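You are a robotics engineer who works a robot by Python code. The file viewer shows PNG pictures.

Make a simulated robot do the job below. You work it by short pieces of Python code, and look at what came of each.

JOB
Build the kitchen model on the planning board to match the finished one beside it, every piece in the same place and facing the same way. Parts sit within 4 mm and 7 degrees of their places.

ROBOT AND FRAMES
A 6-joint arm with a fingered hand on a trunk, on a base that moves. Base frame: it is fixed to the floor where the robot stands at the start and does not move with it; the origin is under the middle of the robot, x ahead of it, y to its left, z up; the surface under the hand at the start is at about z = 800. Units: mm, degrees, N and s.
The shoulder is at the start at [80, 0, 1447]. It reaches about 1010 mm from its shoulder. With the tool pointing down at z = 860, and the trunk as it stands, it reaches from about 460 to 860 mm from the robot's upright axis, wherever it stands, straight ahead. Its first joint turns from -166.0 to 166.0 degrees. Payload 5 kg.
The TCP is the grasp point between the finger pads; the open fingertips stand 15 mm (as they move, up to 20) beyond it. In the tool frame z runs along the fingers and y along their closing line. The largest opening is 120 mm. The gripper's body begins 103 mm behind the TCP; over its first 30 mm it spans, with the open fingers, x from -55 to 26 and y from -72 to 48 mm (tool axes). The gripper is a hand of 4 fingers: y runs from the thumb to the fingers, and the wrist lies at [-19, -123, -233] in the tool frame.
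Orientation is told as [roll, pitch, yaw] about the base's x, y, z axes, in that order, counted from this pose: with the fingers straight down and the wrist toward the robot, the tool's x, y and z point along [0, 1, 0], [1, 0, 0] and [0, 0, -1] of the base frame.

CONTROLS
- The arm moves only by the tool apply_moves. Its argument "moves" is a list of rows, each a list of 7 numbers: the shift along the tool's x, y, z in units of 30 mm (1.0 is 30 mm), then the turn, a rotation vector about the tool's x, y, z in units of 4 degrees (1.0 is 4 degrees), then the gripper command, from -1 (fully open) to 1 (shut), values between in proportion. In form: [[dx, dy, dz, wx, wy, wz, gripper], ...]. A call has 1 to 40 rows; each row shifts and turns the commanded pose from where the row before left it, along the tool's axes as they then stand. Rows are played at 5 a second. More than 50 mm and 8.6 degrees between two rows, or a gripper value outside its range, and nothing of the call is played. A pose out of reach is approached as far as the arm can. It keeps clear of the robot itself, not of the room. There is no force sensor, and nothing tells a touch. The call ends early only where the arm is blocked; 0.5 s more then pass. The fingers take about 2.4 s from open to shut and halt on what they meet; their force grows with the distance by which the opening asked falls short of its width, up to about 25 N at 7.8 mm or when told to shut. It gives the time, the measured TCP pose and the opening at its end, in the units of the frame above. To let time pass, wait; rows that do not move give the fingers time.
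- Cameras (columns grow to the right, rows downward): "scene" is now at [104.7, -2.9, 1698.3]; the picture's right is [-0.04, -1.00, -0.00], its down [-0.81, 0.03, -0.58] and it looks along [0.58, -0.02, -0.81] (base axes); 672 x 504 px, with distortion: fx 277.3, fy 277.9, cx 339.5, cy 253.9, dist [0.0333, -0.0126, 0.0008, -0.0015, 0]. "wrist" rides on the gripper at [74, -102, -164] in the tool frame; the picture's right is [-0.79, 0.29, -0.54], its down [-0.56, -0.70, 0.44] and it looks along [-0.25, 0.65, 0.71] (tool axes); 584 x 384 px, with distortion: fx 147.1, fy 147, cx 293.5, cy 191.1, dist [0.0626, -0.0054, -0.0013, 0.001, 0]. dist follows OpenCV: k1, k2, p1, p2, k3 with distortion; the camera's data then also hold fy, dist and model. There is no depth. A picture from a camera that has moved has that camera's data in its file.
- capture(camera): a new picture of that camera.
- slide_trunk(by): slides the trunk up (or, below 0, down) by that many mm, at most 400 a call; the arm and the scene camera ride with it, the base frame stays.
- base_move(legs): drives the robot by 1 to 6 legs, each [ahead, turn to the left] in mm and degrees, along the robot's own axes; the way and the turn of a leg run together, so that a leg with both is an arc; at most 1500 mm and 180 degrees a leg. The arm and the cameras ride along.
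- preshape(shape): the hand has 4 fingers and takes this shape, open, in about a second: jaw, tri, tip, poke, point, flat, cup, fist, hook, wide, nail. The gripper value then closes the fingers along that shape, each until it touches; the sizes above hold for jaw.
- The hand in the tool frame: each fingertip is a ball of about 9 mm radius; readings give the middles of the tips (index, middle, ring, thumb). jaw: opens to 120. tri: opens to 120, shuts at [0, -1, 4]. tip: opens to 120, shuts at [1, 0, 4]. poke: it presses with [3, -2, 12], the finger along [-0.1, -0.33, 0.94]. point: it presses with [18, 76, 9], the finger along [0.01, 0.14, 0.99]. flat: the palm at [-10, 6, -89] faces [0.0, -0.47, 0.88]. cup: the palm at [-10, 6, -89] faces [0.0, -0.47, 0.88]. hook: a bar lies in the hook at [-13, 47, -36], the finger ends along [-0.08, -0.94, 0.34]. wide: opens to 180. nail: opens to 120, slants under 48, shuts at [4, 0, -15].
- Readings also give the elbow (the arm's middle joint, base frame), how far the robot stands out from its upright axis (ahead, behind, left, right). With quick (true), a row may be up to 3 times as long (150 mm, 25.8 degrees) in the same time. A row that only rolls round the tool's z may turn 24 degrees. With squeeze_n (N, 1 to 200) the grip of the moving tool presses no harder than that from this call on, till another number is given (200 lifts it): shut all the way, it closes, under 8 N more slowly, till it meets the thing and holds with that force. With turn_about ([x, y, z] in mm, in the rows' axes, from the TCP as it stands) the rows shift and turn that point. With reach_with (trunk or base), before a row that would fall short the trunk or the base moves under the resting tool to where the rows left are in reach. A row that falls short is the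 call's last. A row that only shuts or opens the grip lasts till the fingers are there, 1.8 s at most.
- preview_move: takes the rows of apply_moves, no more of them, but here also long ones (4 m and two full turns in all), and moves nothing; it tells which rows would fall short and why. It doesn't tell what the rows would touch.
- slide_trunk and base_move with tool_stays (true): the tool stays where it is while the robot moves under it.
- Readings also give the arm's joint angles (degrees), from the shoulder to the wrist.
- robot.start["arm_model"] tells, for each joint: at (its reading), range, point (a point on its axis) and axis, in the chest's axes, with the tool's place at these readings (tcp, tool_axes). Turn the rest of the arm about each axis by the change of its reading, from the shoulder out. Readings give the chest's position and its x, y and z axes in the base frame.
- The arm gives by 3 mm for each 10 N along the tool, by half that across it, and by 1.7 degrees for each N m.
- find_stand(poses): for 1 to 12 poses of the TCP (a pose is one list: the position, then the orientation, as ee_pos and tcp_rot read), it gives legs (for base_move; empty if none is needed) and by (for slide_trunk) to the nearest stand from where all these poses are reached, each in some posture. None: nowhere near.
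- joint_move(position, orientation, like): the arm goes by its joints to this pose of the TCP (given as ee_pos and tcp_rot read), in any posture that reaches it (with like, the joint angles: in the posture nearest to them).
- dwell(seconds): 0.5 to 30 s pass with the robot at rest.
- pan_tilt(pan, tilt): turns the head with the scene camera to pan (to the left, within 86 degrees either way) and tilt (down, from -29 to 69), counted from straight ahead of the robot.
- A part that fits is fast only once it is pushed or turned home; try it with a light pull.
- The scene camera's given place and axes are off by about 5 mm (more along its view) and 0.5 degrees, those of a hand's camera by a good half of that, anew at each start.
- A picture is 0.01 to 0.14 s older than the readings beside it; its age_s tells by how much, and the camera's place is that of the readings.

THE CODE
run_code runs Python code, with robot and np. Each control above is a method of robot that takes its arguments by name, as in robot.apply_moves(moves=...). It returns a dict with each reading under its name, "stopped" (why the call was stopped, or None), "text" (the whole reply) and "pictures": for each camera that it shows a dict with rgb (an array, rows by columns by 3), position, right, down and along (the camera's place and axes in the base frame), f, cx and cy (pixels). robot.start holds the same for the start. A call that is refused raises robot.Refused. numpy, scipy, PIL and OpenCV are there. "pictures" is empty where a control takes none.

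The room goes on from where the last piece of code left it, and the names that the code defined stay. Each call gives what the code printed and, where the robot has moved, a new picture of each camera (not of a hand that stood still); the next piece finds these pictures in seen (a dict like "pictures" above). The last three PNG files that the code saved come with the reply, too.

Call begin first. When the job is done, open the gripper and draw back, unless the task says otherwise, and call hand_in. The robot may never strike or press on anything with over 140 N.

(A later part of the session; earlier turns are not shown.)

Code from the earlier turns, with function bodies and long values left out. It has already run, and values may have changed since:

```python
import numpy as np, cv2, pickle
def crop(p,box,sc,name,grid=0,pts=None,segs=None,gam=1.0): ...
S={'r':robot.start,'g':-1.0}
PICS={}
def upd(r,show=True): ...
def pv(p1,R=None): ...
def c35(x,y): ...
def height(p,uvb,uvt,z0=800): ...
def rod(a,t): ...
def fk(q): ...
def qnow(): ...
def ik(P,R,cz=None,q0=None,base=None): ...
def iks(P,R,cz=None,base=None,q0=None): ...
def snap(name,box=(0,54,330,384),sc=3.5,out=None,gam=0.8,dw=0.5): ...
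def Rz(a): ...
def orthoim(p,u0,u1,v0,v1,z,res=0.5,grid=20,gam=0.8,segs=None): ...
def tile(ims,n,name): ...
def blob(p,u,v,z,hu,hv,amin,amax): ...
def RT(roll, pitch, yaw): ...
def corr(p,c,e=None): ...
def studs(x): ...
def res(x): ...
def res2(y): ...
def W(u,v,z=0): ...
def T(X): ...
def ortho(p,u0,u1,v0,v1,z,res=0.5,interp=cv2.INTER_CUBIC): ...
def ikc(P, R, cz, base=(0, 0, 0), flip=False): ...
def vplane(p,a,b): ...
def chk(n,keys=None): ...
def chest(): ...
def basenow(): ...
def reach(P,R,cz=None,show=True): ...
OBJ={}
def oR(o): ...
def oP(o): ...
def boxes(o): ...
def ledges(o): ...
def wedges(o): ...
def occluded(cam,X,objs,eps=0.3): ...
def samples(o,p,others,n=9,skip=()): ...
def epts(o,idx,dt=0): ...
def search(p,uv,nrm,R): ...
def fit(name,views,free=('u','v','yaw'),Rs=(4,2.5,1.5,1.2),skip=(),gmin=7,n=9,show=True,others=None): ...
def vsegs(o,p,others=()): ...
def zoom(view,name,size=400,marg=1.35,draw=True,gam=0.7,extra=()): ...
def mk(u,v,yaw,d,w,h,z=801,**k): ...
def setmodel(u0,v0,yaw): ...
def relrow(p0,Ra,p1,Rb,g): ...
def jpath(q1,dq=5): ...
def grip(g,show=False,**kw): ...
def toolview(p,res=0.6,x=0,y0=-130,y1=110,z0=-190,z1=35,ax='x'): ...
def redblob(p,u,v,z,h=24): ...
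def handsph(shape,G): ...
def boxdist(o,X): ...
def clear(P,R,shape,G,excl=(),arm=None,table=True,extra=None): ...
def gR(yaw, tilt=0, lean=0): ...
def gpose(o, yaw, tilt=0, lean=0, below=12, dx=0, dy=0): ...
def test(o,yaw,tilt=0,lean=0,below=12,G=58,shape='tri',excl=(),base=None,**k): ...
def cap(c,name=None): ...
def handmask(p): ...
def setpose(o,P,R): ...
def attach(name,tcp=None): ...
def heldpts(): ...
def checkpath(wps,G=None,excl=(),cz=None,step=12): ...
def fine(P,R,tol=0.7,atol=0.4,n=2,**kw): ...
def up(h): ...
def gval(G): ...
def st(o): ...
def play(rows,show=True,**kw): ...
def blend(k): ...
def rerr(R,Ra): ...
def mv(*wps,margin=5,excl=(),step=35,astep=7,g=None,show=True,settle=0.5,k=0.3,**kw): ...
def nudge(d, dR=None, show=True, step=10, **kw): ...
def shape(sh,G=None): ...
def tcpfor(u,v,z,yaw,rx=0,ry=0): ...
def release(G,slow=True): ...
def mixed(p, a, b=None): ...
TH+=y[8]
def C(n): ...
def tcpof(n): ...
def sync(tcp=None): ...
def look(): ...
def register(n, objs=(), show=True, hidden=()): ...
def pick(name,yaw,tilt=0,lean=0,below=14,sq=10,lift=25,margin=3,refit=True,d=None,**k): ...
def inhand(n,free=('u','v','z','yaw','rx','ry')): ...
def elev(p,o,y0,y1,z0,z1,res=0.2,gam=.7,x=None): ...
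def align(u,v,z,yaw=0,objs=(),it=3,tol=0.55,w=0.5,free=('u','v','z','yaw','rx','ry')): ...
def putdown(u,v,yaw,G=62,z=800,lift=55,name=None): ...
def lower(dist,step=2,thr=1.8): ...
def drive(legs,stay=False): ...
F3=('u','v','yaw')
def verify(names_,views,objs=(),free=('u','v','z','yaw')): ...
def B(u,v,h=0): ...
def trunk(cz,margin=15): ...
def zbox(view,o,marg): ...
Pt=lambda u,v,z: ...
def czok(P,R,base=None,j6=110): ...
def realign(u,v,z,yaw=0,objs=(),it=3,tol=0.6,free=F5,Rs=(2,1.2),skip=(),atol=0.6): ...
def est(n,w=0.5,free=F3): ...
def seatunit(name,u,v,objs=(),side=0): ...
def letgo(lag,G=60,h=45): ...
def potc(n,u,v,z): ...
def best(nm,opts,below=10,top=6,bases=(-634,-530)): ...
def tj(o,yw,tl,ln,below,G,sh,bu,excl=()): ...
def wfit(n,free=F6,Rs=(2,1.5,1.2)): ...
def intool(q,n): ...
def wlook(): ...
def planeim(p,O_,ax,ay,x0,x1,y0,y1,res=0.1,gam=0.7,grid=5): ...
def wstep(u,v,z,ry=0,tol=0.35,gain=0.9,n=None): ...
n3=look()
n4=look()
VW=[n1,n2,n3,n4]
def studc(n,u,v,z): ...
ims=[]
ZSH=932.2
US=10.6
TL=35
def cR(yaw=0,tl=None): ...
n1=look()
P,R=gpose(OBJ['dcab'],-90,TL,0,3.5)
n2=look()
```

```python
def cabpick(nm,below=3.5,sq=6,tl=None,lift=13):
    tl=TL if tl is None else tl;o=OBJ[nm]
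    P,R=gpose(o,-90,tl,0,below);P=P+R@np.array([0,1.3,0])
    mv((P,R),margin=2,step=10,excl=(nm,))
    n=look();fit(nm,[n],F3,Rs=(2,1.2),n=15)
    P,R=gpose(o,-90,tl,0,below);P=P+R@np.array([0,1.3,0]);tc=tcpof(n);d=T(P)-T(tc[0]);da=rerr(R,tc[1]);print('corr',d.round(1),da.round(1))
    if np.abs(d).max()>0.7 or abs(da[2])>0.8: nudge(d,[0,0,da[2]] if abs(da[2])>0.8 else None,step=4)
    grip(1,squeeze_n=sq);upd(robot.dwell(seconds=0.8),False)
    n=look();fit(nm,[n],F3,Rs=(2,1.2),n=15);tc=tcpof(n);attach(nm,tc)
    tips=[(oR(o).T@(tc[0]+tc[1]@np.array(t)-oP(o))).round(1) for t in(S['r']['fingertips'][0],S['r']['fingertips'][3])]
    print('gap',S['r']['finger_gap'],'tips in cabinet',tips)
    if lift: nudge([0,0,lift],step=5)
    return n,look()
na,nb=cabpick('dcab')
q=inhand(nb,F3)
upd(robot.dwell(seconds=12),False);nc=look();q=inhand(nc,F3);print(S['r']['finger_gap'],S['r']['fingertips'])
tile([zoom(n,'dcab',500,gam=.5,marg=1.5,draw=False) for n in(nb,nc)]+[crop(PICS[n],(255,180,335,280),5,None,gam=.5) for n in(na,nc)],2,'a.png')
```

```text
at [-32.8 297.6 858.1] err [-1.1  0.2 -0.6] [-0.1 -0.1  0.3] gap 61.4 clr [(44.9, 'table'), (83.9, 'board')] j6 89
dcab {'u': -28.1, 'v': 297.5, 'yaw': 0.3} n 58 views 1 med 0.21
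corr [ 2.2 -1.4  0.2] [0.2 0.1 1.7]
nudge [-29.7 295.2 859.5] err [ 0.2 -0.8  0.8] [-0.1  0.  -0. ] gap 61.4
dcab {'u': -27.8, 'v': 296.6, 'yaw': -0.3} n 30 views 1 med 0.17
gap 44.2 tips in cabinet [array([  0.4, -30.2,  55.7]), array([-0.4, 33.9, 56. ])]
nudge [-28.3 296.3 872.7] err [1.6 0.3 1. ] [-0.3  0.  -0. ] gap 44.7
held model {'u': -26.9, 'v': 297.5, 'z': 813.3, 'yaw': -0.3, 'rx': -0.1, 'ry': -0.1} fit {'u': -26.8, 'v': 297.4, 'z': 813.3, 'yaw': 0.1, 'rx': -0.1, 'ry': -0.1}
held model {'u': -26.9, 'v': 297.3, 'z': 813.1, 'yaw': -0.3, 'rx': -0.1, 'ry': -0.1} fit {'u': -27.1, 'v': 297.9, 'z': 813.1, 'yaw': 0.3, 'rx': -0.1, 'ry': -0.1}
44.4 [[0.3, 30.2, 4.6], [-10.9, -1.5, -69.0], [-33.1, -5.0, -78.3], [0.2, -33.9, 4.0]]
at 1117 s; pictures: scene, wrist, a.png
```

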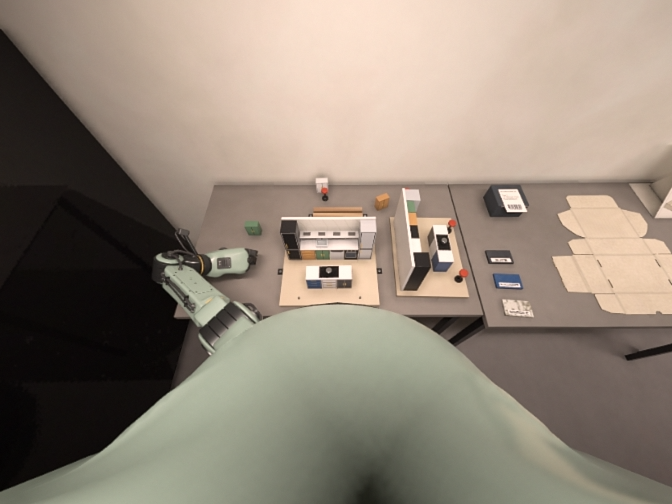

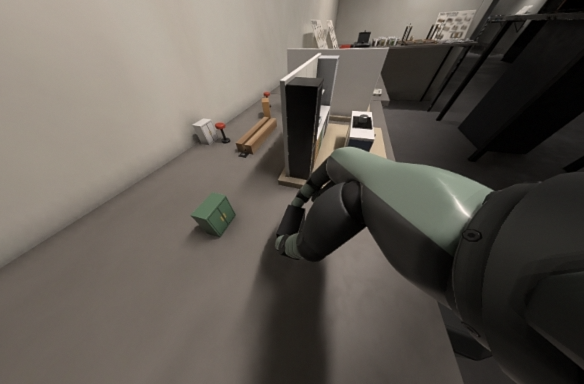

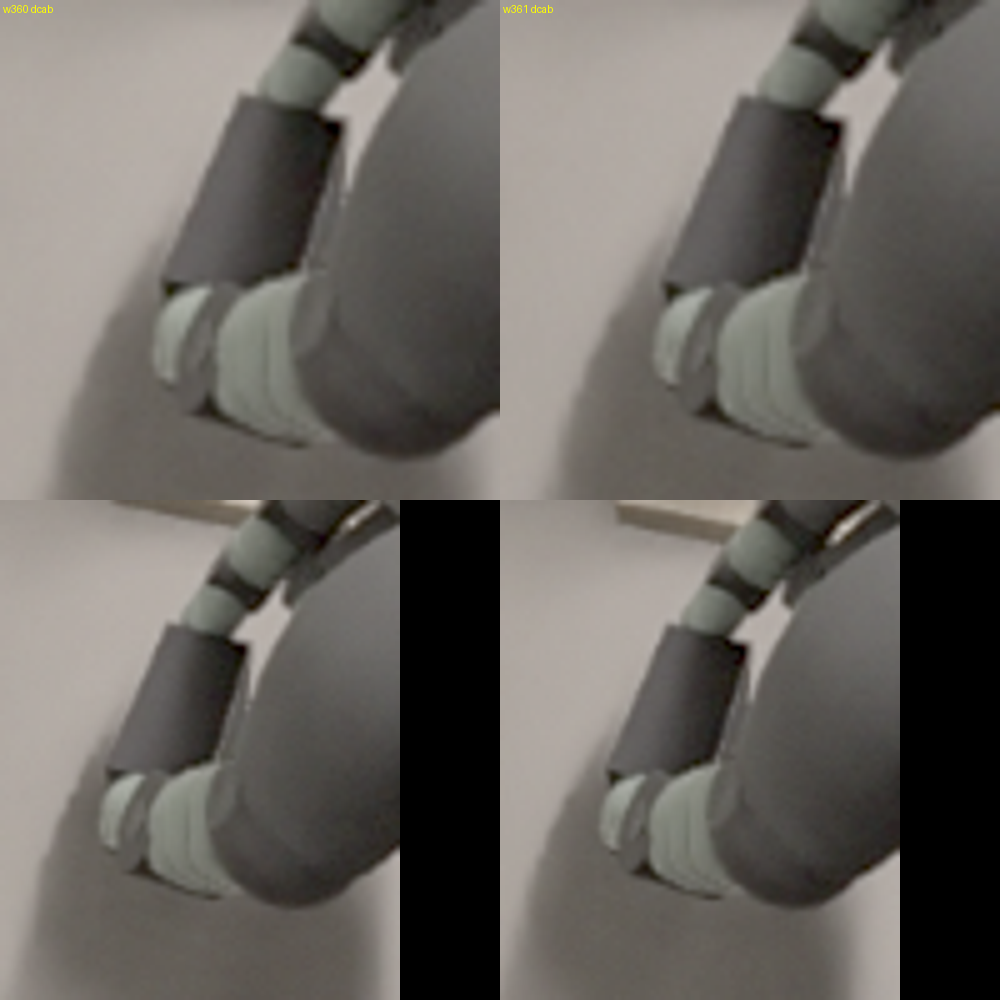

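```python
HM_TIP=[(273.5,248),(275,237),(279.5,233),(287,233),(298,231),(303,222),(305,214),(312,200),(312,190),(304,190),(308,178),(330,147),(350,143),(430,163),(495,183),(584,165),(584,384),(490,384),(380,250),(360,232),(328,256),(313,263),(301,260.5),(287,255),(280,256)]
def cfit(nm,n,free=F3,Rs=(2,1.3),show=True,q=None):
    PICS[n]['mask']=[HM_TIP];o=OBJ[nm];q=dict(o) if q is None else q
    fit(q,[n],free,Rs=Rs,n=19,gmin=5,show=False,others=[b for b in OBJ.values() if b is not o])
    if show: print(n,nm,st(q))
    return q
for n in(na,nb,nc): sync(tcpof(n));cfit('dcab',n);cfit('dcab',n,('u','v','yaw','ry'))
sync(tcpof(nc));q0=cfit('dcab',nc)
def slowopen(G=58):
    G0=S['r']['finger_gap'];rows=[[0,0,0,0,0,0,gval(g)] for g in (G0+3.5,G)]
    S['g']=gval(G);play(rows,False);upd(robot.dwell(seconds=0.8),False);S['held']=None
release(58)
OBJ['dcab'].update(q0);OBJ['dcab'].update(z=800,rx=0,ry=0)
nd=look();q1=cfit('dcab',nd,Rs=(3,2,1.3));print(S['r']['finger_gap'],S['r']['fingertips'])
tile([zoom(nc,q0,500,gam=.5,marg=1.5),zoom(nd,q1,500,gam=.5,marg=1.5)],2,'a.png')
```

```text
w359 dcab {'u': -27.8, 'v': 296.5, 'z': 800.0, 'yaw': -0.1, 'rx': -0.0, 'ry': -0.0}
w359 dcab {'u': -34.7, 'v': 295.9, 'z': 800.0, 'yaw': -1.2, 'rx': -0.0, 'ry': 7.4}
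w360 dcab {'u': -26.9, 'v': 297.4, 'z': 813.3, 'yaw': 0.0, 'rx': -0.1, 'ry': -0.1}
w360 dcab {'u': -28.1, 'v': 297.4, 'z': 813.3, 'yaw': 0.3, 'rx': -0.1, 'ry': 1.4}
w361 dcab {'u': -27.1, 'v': 298.0, 'z': 813.1, 'yaw': 0.3, 'rx': -0.1, 'ry': -0.1}
w361 dcab {'u': -28.5, 'v': 297.8, 'z': 813.1, 'yaw': 0.4, 'rx': -0.1, 'ry': 1.5}
w361 dcab {'u': -27.1, 'v': 298.0, 'z': 813.1, 'yaw': 0.3, 'rx': -0.1, 'ry': -0.1}
w362 dcab {'u': -26.7, 'v': 300.1, 'z': 800, 'yaw': -11.2, 'rx': 0, 'ry': 0}
58.0 [[1.1, 37.0, 4.8], [-10.9, -4.8, -55.8], [-32.8, -7.8, -66.6], [-0.1, -39.9, 3.9]]
at 1119 s; pictures: scene, wrist, a.png
```

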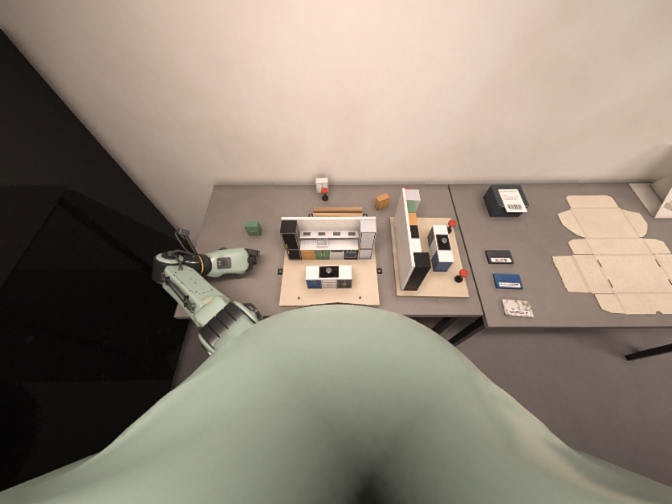

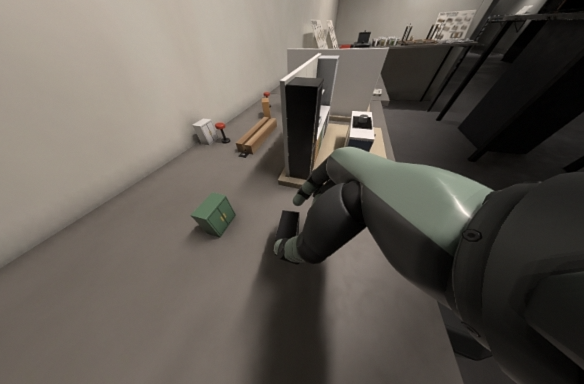

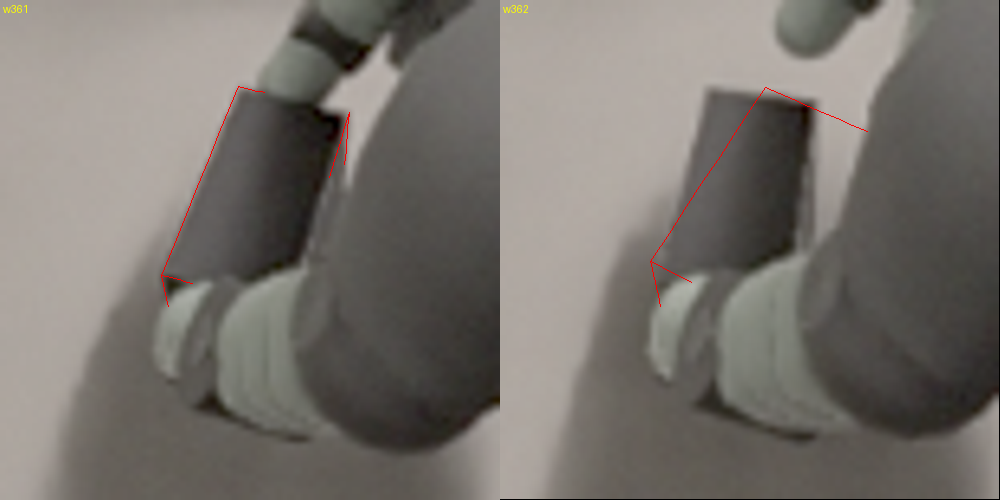

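```python
OBJ['dcab'].update(yaw=9,u=-24.5,v=298)
q1=cfit('dcab',nd,Rs=(3,2,1.3))
nudge([-25,0,25],step=12);ne=look();q2=cfit('dcab',ne,Rs=(3,2,1.3),q=dict(q1))
tile([zoom(nd,q1,500,gam=.5,marg=1.5),zoom(ne,q2,500,gam=.5,marg=1.5)],2,'a.png')
```

```text
w362 dcab {'u': -21.7, 'v': 300.0, 'z': 800, 'yaw': 8.8, 'rx': 0, 'ry': 0}
nudge [-55.  296.4 895.8] err [-0.1  0.3 -0.9] [-0.3  0.  -0. ] gap 58.1
w363 dcab {'u': -22.5, 'v': 300.3, 'z': 800, 'yaw': 9.4, 'rx': 0, 'ry': 0}
at 1120 s; pictures: scene, wrist, a.png
```

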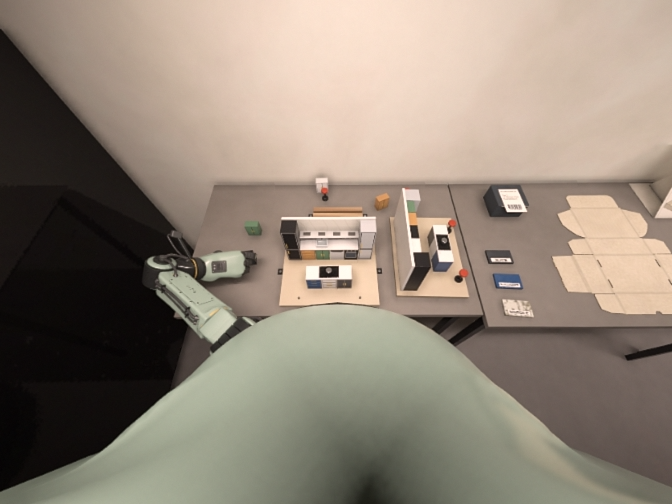

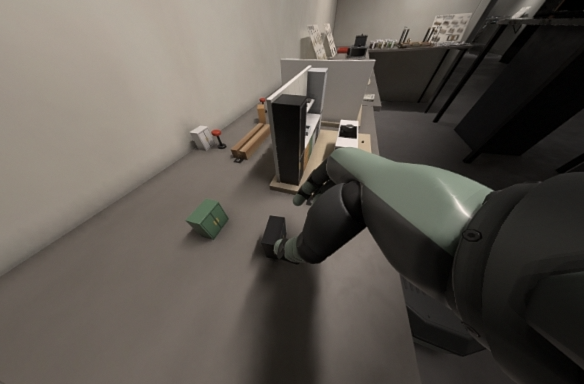

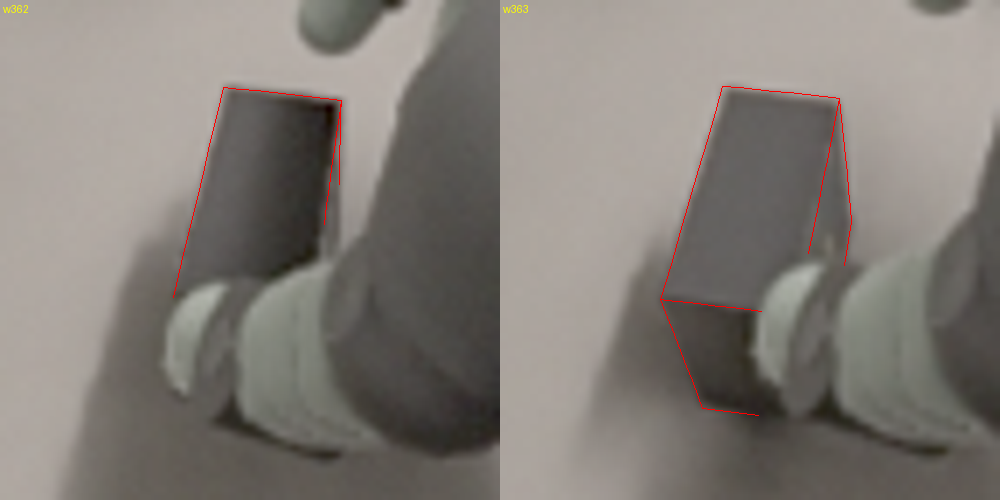

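```python
def cabpick(nm,below=3.5,sq=6,tl=None,lift=13):
    tl=TL if tl is None else tl;o=OBJ[nm]
    P,R=gpose(o,-90,tl,0,below);P=P+R@np.array([0,1.6,0])
    mv((P+up(20),R),(P,R),margin=2,step=12,excl=(nm,),show=False)
    n=look();o.update(cfit(nm,n,show=False))
    P,R=gpose(o,-90,tl,0,below);P=P+R@np.array([0,1.6,0]);tc=tcpof(n);d=T(P)-T(tc[0]);da=rerr(R,tc[1]);print('corr',d.round(1),da.round(1))
    if np.abs(d).max()>0.7 or abs(da[2])>0.8: nudge(d,[0,0,da[2]] if abs(da[2])>0.8 else None,step=4,show=False)
    grip(1,squeeze_n=sq);upd(robot.dwell(seconds=0.8),False)
    n=look();o.update(cfit(nm,n,show=False));tc=tcpof(n);attach(nm,tc)
    tips=[(oR(o).T@(tc[0]+tc[1]@np.array(t)-oP(o))).round(1) for t in(S['r']['fingertips'][0],S['r']['fingertips'][3])]
    print('gap',S['r']['finger_gap'],'tips in cabinet',tips)
    if lift: nudge([0,0,lift],step=5,show=False)
    return n,look()
def quickopen(G=60):
    S['g']=gval(G);play([[0,0,0,0,0,0,S['g']]],False);upd(robot.dwell(seconds=0.8),False);S['held']=None
OBJ['dcab'].update(q2);grip(gval(61))
na,nb=cabpick('dcab',sq=5,lift=0)
P,R=tcpfor(-28,296,812,0);mv((P+up(2),R),(P,R),step=8,astep=3,show=False)
nc=look();q0=cfit('dcab',nc)
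quickopen(60);OBJ['dcab'].update(q0);OBJ['dcab'].update(z=800,rx=0,ry=0)
nd=look();q1=cfit('dcab',nd,Rs=(3,2,1.3))
tile([zoom(nc,q0,500,gam=.5,marg=1.5),zoom(nd,q1,500,gam=.5,marg=1.5)],2,'a.png')
```

```text
corr [ 0.2 -1.8 -0. ] [-0.1 -0.1 -0.8]
gap 46.5 tips in cabinet [array([  0. , -31. ,  53.1]), array([-1. , 34.5, 55.8])]
w367 dcab {'u': -28.2, 'v': 296.9, 'z': 811.0, 'yaw': 0.3, 'rx': 0.1, 'ry': 0.1}
w368 dcab {'u': -25.5, 'v': 298.5, 'z': 800, 'yaw': 4.5, 'rx': 0, 'ry': 0}
at 1131 s; pictures: scene, wrist, a.png
```

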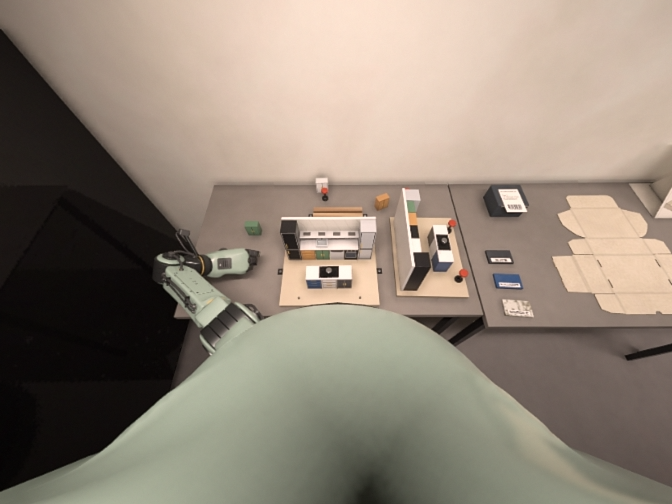

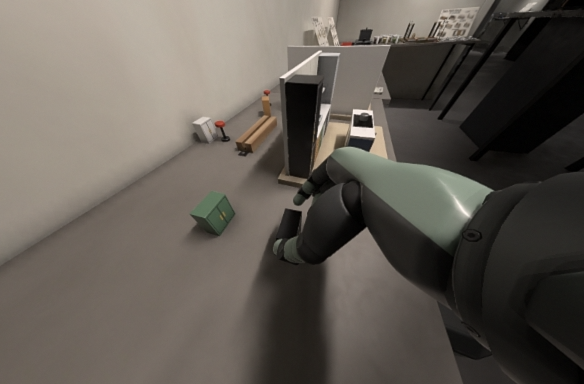

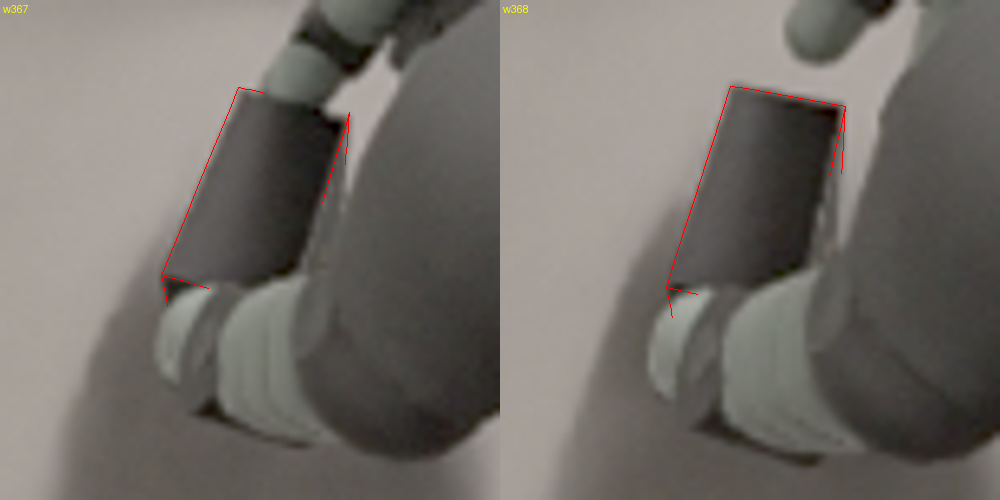

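```python
OBJ['dcab'].update(q1)
na,nb=cabpick('dcab',below=5,sq=6,lift=25)
q=cfit('dcab',nb)
def cgo(u,v,z,yaw=0,**k):
    mv(tcpfor(u,v,z,yaw),**k)
mv(tcpfor(-50,290,880,15),tcpfor(-75,230,955,30),step=25,astep=5)
trunk(1530)
mv(tcpfor(-70,60,960,10),tcpfor(-40,25.2,950,0),step=25,astep=5)
trunk(1490)
print(S['r']['joint angles'])
cgo(-5,25.2,942,step=12)
n=look();PICS[n]['mask']=[HM_TIP];REG2=['wall','tall','fridge','itop'];register(n,REG2);q=cfit('dcab',n);print(st('dcab'))
tile([zoom(n,q,700,gam=.6,marg=2.5,extra=('wall','tall','fridge')),zoom(n,q,700,gam=.6,marg=2.5,draw=False)],2,'a.png')
```

```text
corr [ 0.  -1.1 -0. ] [ 0.4 -0.1  0.8]
gap 46.4 tips in cabinet [array([ -0.4, -32.7,  53.5]), array([-1.4, 31.1, 54.4])]
w371 dcab {'u': -26.1, 'v': 299.6, 'z': 825.6, 'yaw': 5.0, 'rx': 0.1, 'ry': 0.1}
at [ -74.9  225.1 1014.5] err [ 1.  -1.5  2.4] [ 0.2 -0.   0.1] gap 46.4 clr [(40.0, 'table'), (46.9, 'tall')] j6 94
at [ -42.5   21.6 1008.4] err [-0.  -1.1  1.3] [-0.2 -0.1  0.2] gap 46.4 clr [(26.1, 'tall'), (28.5, 'sink')] j6 92
[-26.4, 5.0, 0.0, 108.4, -48.7, -96.9, 113.9]
at [ -7.2  23.  998.7] err [ 0.3  0.3 -0.4] [-0.1 -0.1 -0.2] gap 46.4 clr [(9.8, 'wall'), (19.0, 'sink')] j6 96
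reg w372 ['s0'] 126 [-0.1  0.9  0. ] [-0.11  0.07 -0.11]
w372 dcab {'u': -4.9, 'v': 27.4, 'z': 941.5, 'yaw': -0.5, 'rx': -0.0, 'ry': -0.2}
{'u': -5.0, 'v': 27.6, 'z': 941.5, 'yaw': -0.1, 'rx': -0.0, 'ry': -0.2}
at 1150 s; pictures: scene, wrist, a.png
```

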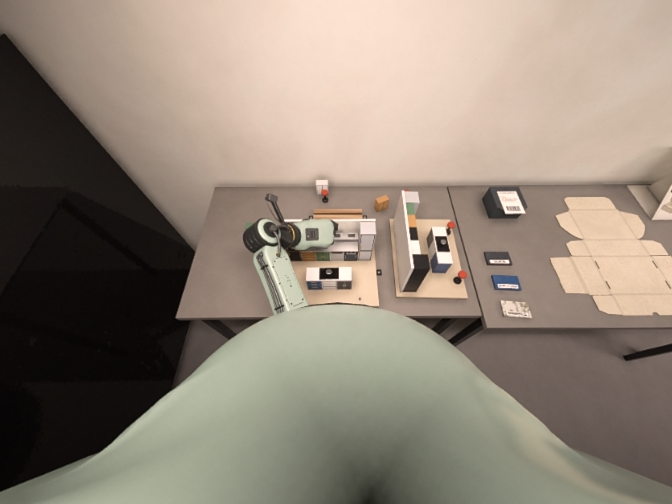

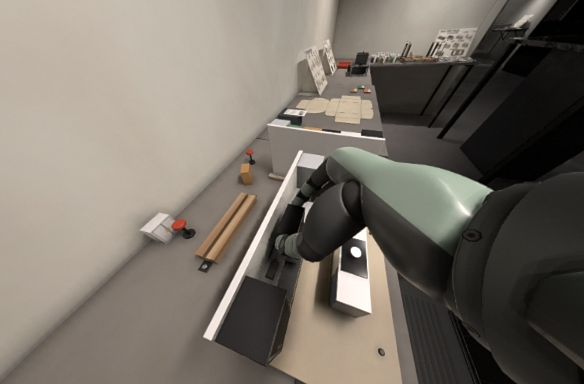

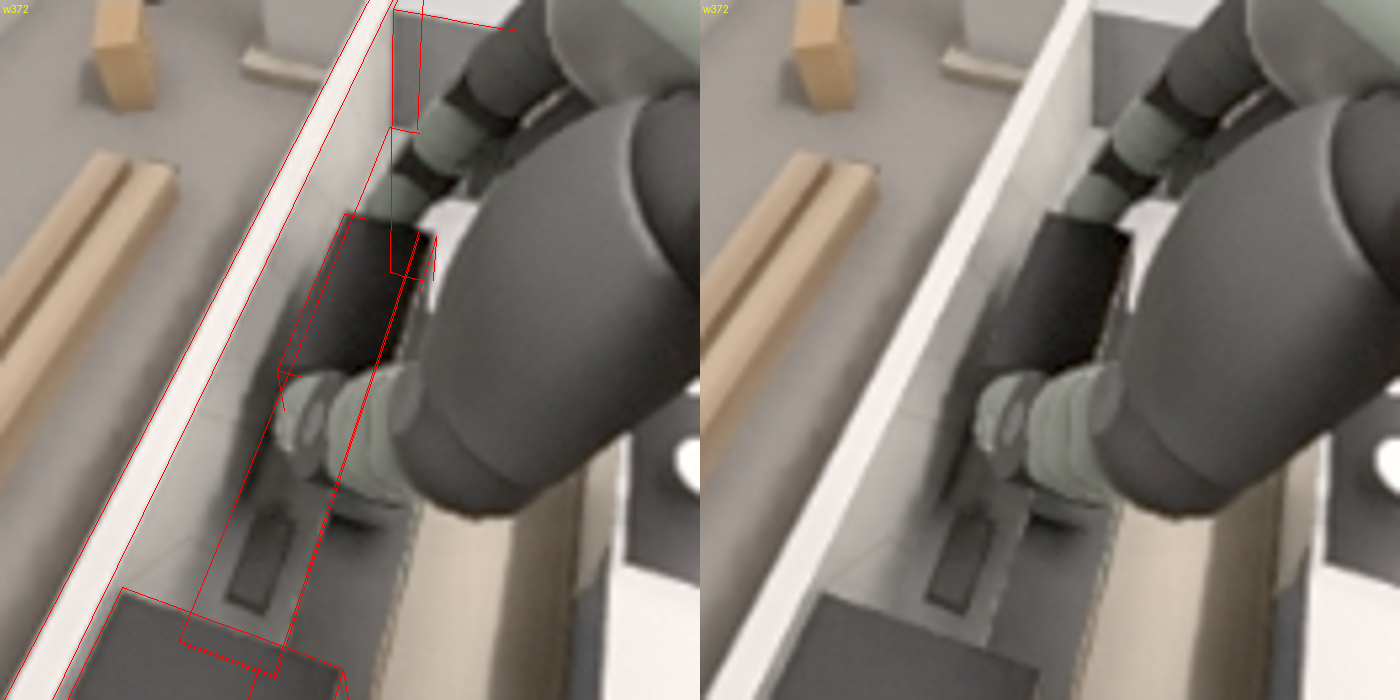

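```python
def tipv(n):
    tc=tcpof(n);f=np.array(S['r']['fingertips'][0]);t=np.array(S['r']['fingertips'][3]);c=(f+t)/2+[0,0.4,0];return T(tc[0]+tc[1]@c).round(1)
print(S['r']['fingertips'],tipv(n))
q2=cfit('dcab',n,('u','v','z','yaw'));q3=cfit('dcab',n,('u','v','z','yaw','ry'))
zt=941.5+58.5
ims=[orthoim(C(k),uu-25,uu+25,vv-35,vv+35,zz,0.1,grid=5,gam=.5) for k,uu,vv,zz in((n,-5,25,zt),(nb,-26,298,825.6+58.5),(na,-26,298,858.5))]
tile(ims,2,'a.png')
print(T(tcpof(nb)[0]),T(tcpof(na)[0]),T(tcpof(n)[0]))
```

```text
[[-0.6, 30.2, 4.2], [-10.9, -2.4, -70.1], [-33.9, -5.1, -78.0], [-0.3, -33.6, 2.8]] [ -6.1  26.4 995.5]
w372 dcab {'u': -5.7, 'v': 28.6, 'z': 944.5, 'yaw': -0.7, 'rx': -0.0, 'ry': -0.2}
w372 dcab {'u': -2.1, 'v': 29.2, 'z': 945.4, 'yaw': -0.1, 'rx': -0.0, 'ry': -4.3}
[-28.22368841 296.44840622 882.66056029] [-27.39061848 296.23906731 857.09765831] [ -7.6930821   25.14935098 998.59951744]
at 1150 s; pictures: a.png
```

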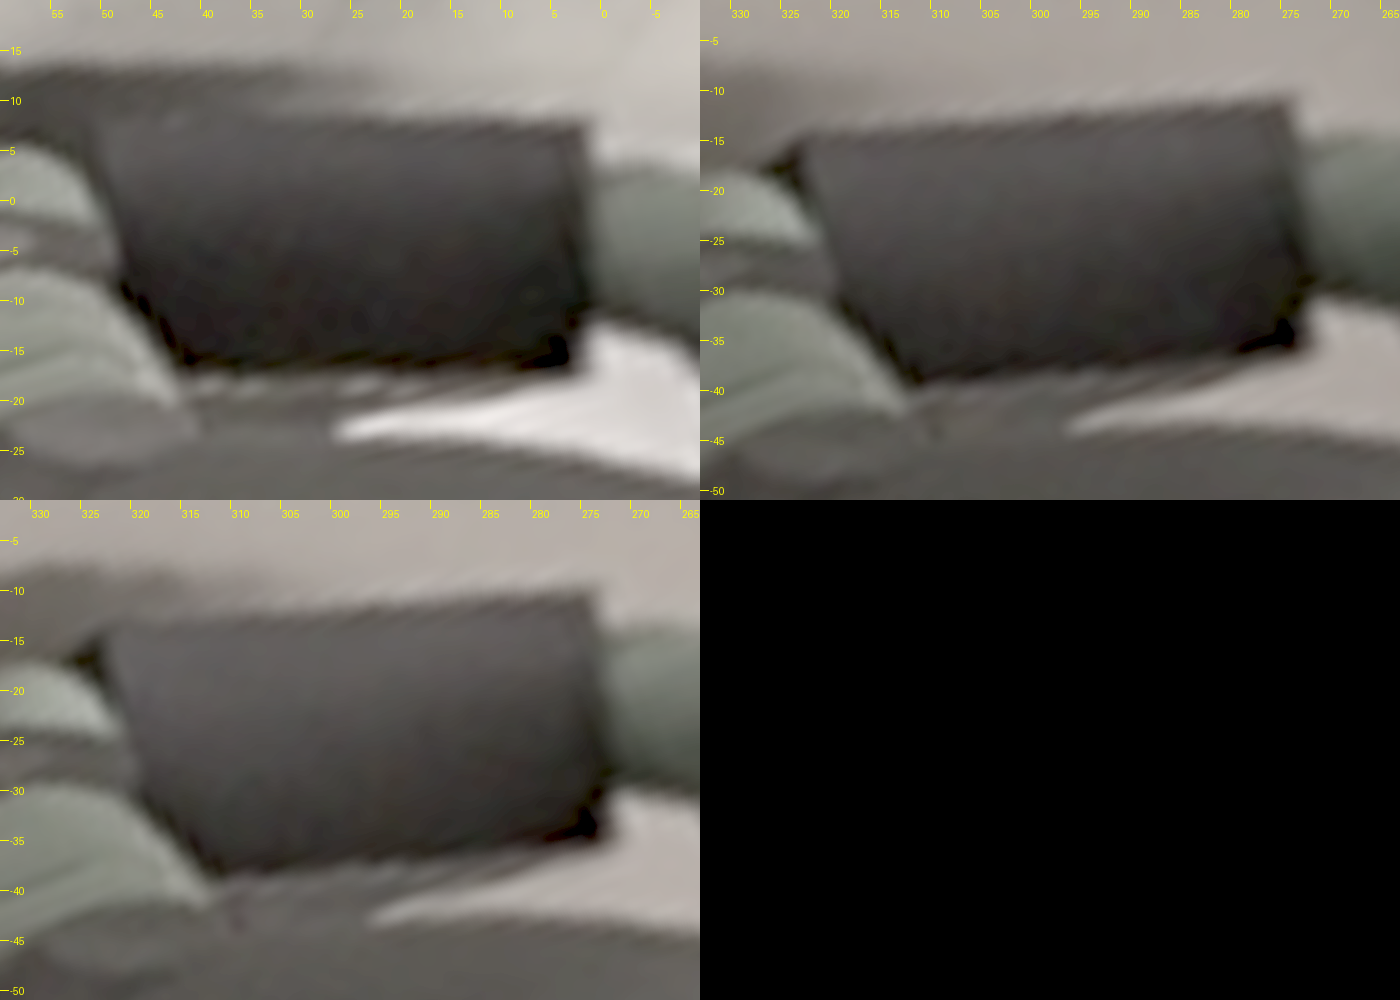

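```python
OBJ['dcab'].update(u=-4.6,v=26.2,yaw=-0.6);attach('dcab',tcpof(n))
def clook(nm,objs=None,show=True):
    n=look();PICS[n]['mask']=[HM_TIP];register(n,objs or REG2,show=False);q=cfit(nm,n,show=False)
    if show: print(n,'model',st(nm),'fit',[round(q[k],1) for k in F3],'tips',tipv(n))
    return n
def cmove(nm,u,v,z,yaw=0,step=4):
    o=OBJ[nm];nudge([u-o['u'],v-o['v'],z-o['z']],[0,0,yaw-o['yaw']] if abs(yaw-o['yaw'])>0.5 else None,step=step,show=False)
def cview(n,nm,v0=None,z=None):
    o=OBJ[nm];v0=o['v'] if v0 is None else v0;z=o['z']+58.5 if z is None else z
    return orthoim(C(n),-15,40,v0-45,v0+45,z,0.11,grid=5,gam=.5,segs=[s for s in wedges(o) if abs(s[0][2]-z)<2 and abs(s[1][2]-z)<2])
cmove('dcab',7,25.2,940);n1=clook('dcab')
im1=cview(n1,'dcab')
cmove('dcab',10.8,25.2,939.5);n2=clook('dcab')
tile([im1,cview(n2,'dcab')],1,'a.png')
```

```text
w373 model {'u': 6.3, 'v': 24.8, 'z': 940.7, 'yaw': -0.0, 'rx': -0.0, 'ry': -0.3} fit [6.1, 23.7, 0.1] tips [  4.7  25.  994.7]
w374 model {'u': 11.4, 'v': 24.8, 'z': 939.4, 'yaw': -0.1, 'rx': -0.1, 'ry': -0.2} fit [13.4, 24.3, -3.5] tips [  9.9  25.1 993.3]
at 1152 s; pictures: scene, wrist, a.png
```

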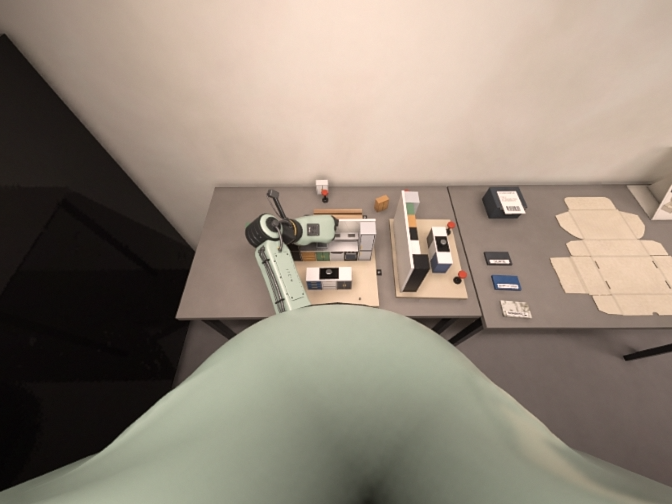

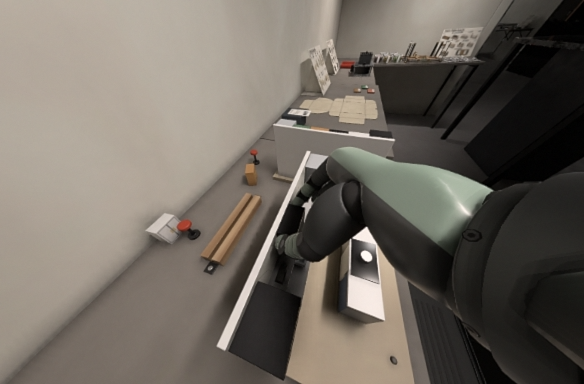

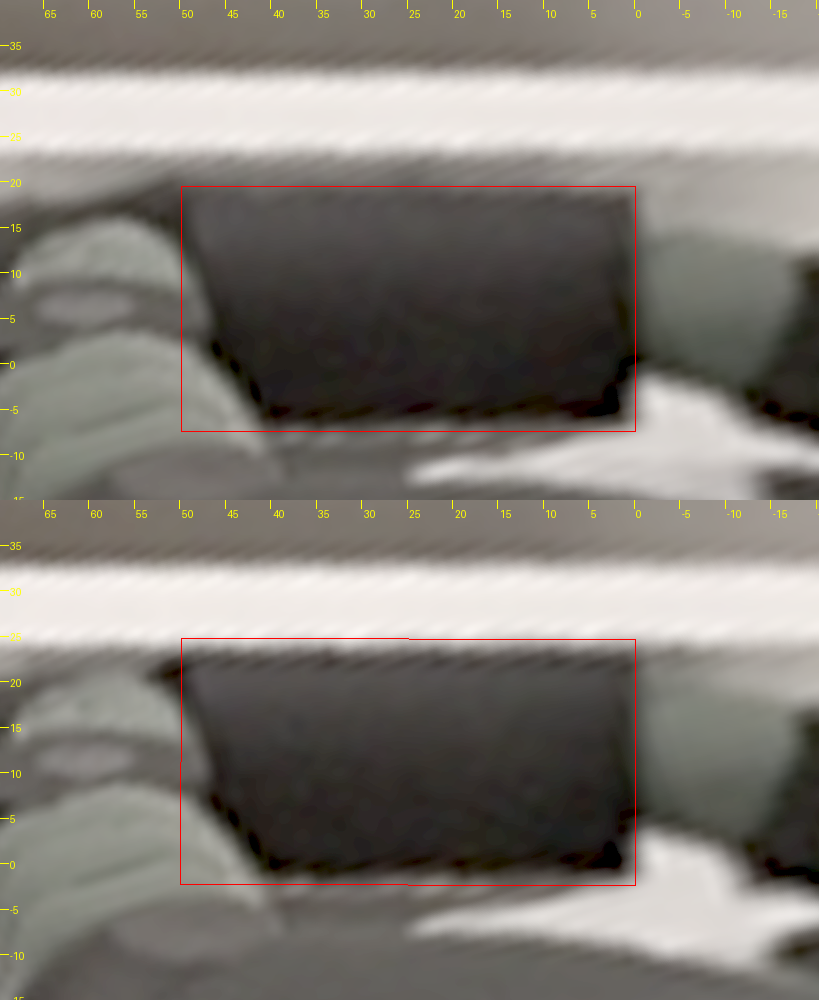

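```python
nudge([-0.3,0.3,0],show=False)
lag=lower(9.5,step=1.9,thr=1.7)
n=clook('dcab')
tile([cview(n,'dcab',z=990.7),zoom(n,'dcab',600,gam=.6,marg=2.2,draw=False)],2,'a.png')
```

```text
lowered (travel, lag) [(-1.8, 0.1), (-4.2, -0.4), (-5.7, 0.0), (-6.8, 0.8), (-7.3, 2.2)]
w375 model {'u': 11.4, 'v': 25.8, 'z': 931.2, 'yaw': -0.1, 'rx': -0.1, 'ry': -0.2} fit [12.0, 24.7, 0.6] tips [ 10.1  26.4 985.2]
at 1158 s; pictures: scene, wrist, a.png
```

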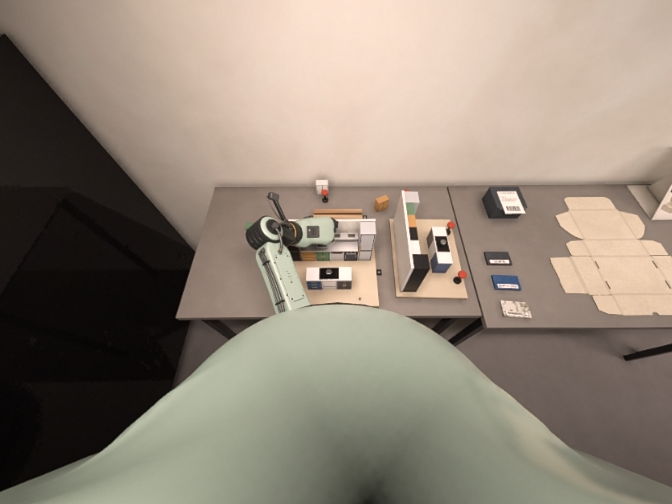

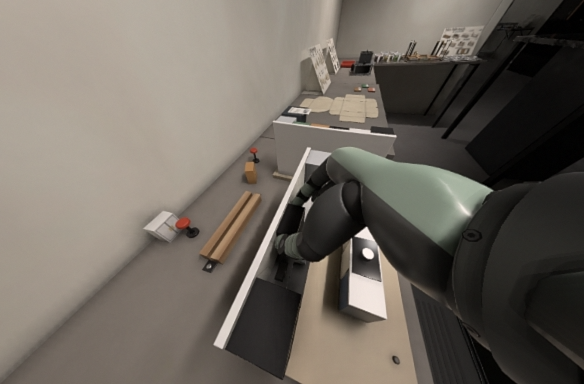

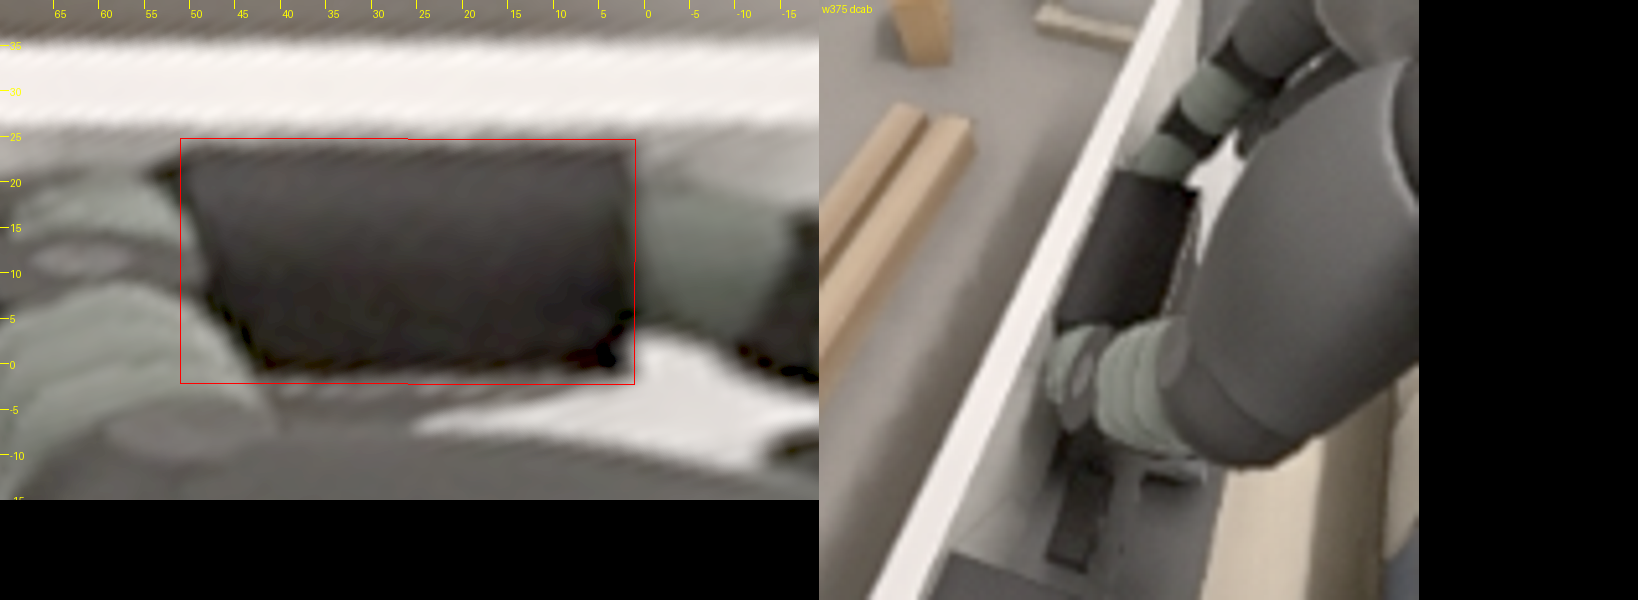

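```python
nudge([0,0,1.4],show=False);quickopen(60);nudge([-3,0,25],step=8,show=False)
OBJ['dcab'].update(u=US,v=25.2,z=ZSH,yaw=0,rx=0,ry=0)
n1=look();PICS[n1]['mask']=[HM_TIP]
mv((W(-30,-10,1045),cR(45,20)),(W(-45,-50,1035),RT(0,0,0)),step=30);n2=look()
for n in(n1,n2): register(n,REG2)
q=dict(OBJ['dcab']);fit(q,[n1,n2],('u','v','z','yaw'),Rs=(2,1.2),n=17,others=[b for k,b in OBJ.items() if k!='dcab'])
tile([zoom(n,'dcab',600,gam=.6,marg=2) for n in(n1,n2)]+[zoom(n,'dcab',600,gam=.6,marg=2,draw=False) for n in(n1,n2)],2,'a.png')
```

```text
at [ -45.5  -49.1 1035.3] err [-0.5  0.9  0.3] [-0.3  0.3 -0.2] gap 60.1 clr [(12.2, 'wall'), (14.2, 'dcab')] j6 93
reg w376 ['s0'] 106 [-1.4 -0.1  0.6] [-0.05  0.16 -0.22]
reg w377 ['s0', 's1'] 130 [ 0.  -0.2  1.2] [-0.05 -0.02 -0.03]
 {'u': 10.6, 'v': 24.7, 'z': 930.3, 'yaw': 0.5} n 106 views 2 med 0.06
at 1167 s; pictures: scene, wrist, a.png
```

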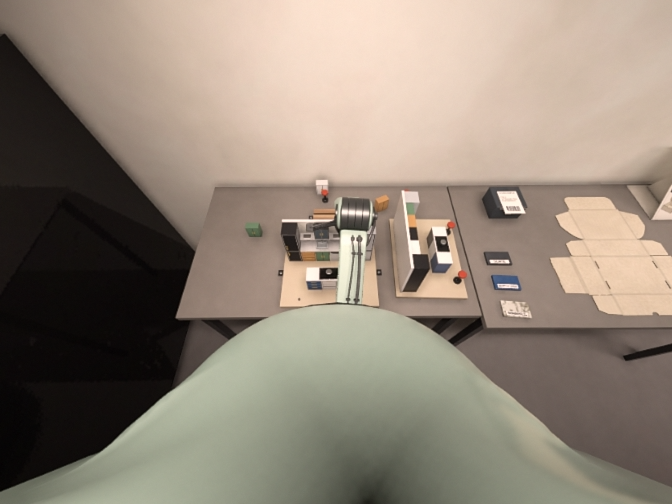

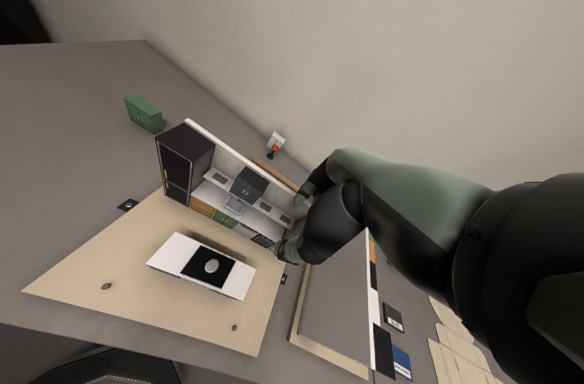

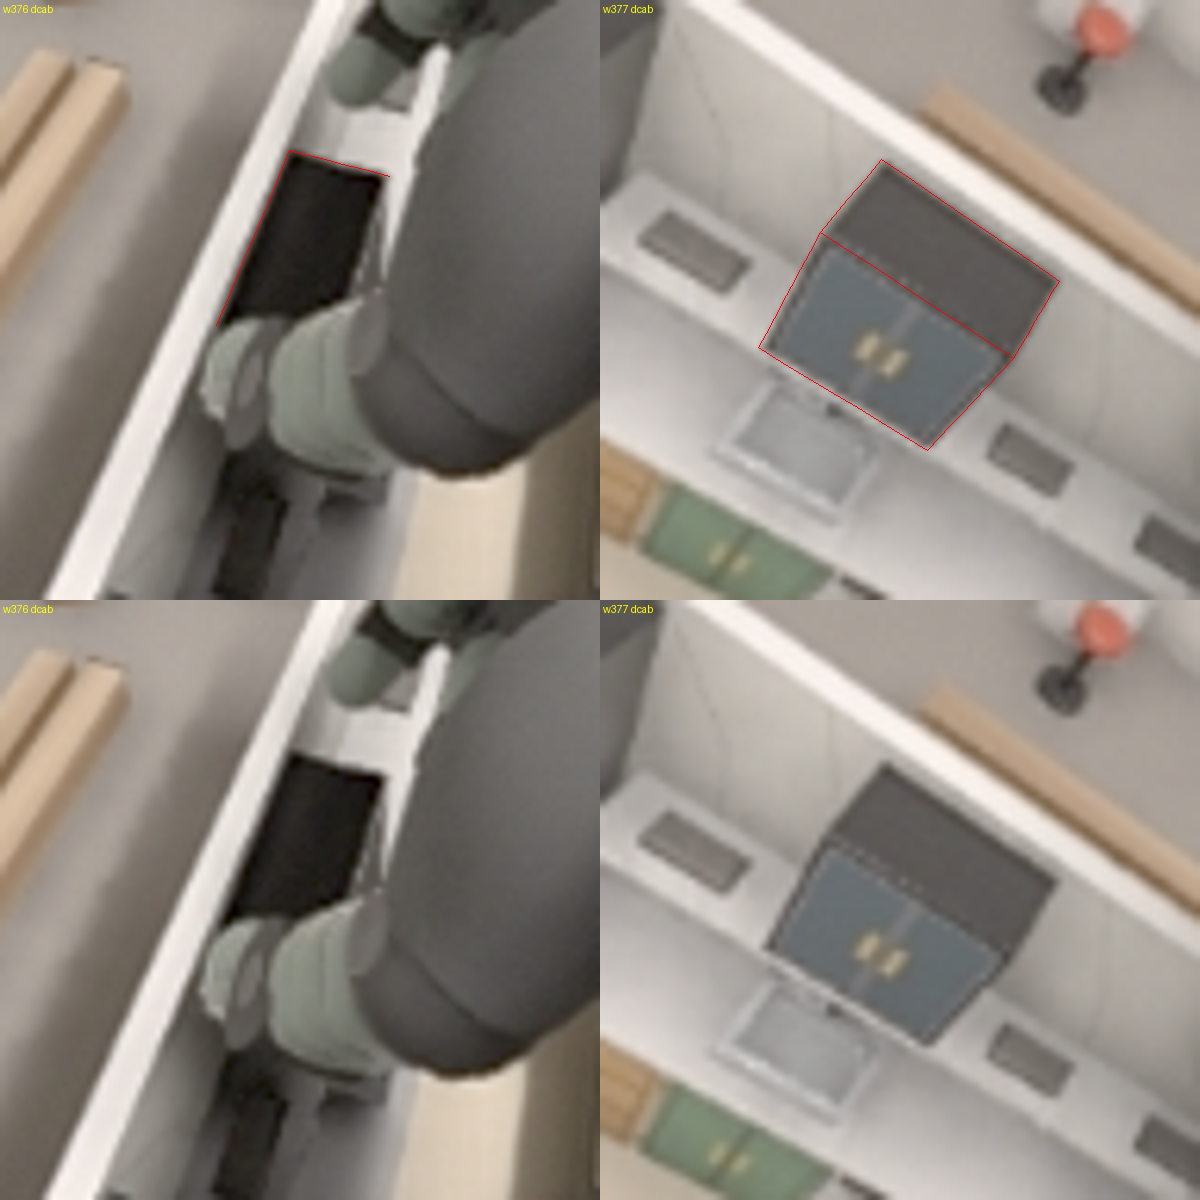

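```python
opts=[(yw,tl,ln,38 if yw==0 else 61,sh) for yw in(0,-90) for tl in range(-30,36,5) for ln in(0,) for sh in(('tri','tip') if yw==0 else ('tip',))]
best('ocab',opts,top=8,bases=(-634,))
for tl in(10,15,20,25): test('ocab',-90,tl,0,below=3.5,G=61,shape='tip')
for bu in(-530,-480,-424):
    for tl in(25,30,35): test('wcab',-90,tl,0,below=3.5,G=61,shape='tip',base=B(bu,-34))
```

```text
ocab (-90, 0, 0) tip clear [(38.5, 'table'), (40.4, 'mwall'), (41.3, 'st2')] cz (1200, 1250)
ocab (-90, -5, 0) tip clear [(38.5, 'table'), (41.6, 'st2'), (43.4, 'rack')] cz None
ocab (-90, -10, 0) tip clear [(38.4, 'table'), (41.9, 'st2'), (43.1, 'rack')] cz None
ocab (-90, -15, 0) tip clear [(38.4, 'table'), (42.2, 'st2'), (42.8, 'rack')] cz None
ocab (-90, -20, 0) tip clear [(31.8, 'room'), (38.4, 'table'), (42.5, 'rack')] cz None
ocab (-90, 5, 0) tip clear [(30.4, 'mwall'), (34.2, 'mfridge'), (38.5, 'table')] cz (1250, 1300)
ocab (0, -25, 0) tri clear [(26.7, 'mwall'), (33.9, 'table'), (35.3, 'wall')] cz (1350, 1400)
ocab (0, -25, 0) tip clear [(26.7, 'mwall'), (35.3, 'wall'), (36.8, 'mfridge')] cz (1350, 1400)
ocab (-90, 10, 0) tip clear [(20.2, 'mwall'), (24.4, 'mfridge'), (42.2, 'st2')] cz (1300, 1350)
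ocab (-90, 15, 0) tip clear [(10.5, 'mwall'), (15.0, 'mfridge'), (41.9, 'st2')] cz (1300, 1400)
ocab (-90, 20, 0) tip clear [(2.0, 'mwall'), (6.2, 'mfridge'), (36.3, 'wall')] cz (1350, 1400)
ocab (-90, 25, 0) tip clear [(-4.2, 'mwall'), (-2.0, 'mfridge'), (18.6, 'wall')] cz (1400, 1400)
wcab (-90, 25, 0) tip clear [(16.2, 'room'), (19.5, 'st1'), (45.0, 'table')] cz (1300, 1350)
wcab (-90, 30, 0) tip clear [(15.0, 'st1'), (16.8, 'room'), (44.9, 'table')] cz (1350, 1350)
wcab (-90, 35, 0) tip clear [(10.3, 'st1'), (16.8, 'room'), (44.9, 'table')] cz (1400, 1400)
wcab (-90, 25, 0) tip clear [(16.2, 'room'), (19.5, 'st1'), (45.0, 'table')] cz (1400, 1450)
wcab (-90, 30, 0) tip clear [(15.0, 'st1'), (16.8, 'room'), (44.9, 'table')] cz (1400, 1450)
wcab (-90, 35, 0) tip clear [(10.3, 'st1'), (16.8, 'room'), (44.9, 'table')] cz (1450, 1450)
wcab (-90, 25, 0) tip clear [(16.2, 'room'), (19.5, 'st1'), (45.0, 'table')] cz (1450, 1500)
wcab (-90, 30, 0) tip clear [(15.0, 'st1'), (16.8, 'room'), (44.9, 'table')] cz (1450, 1500)
wcab (-90, 35, 0) tip clear [(10.3, 'st1'), (16.8, 'room'), (44.9, 'table')] cz (1500, 1500)
at 1167 s; pictures: none, as the robot has not moved
```

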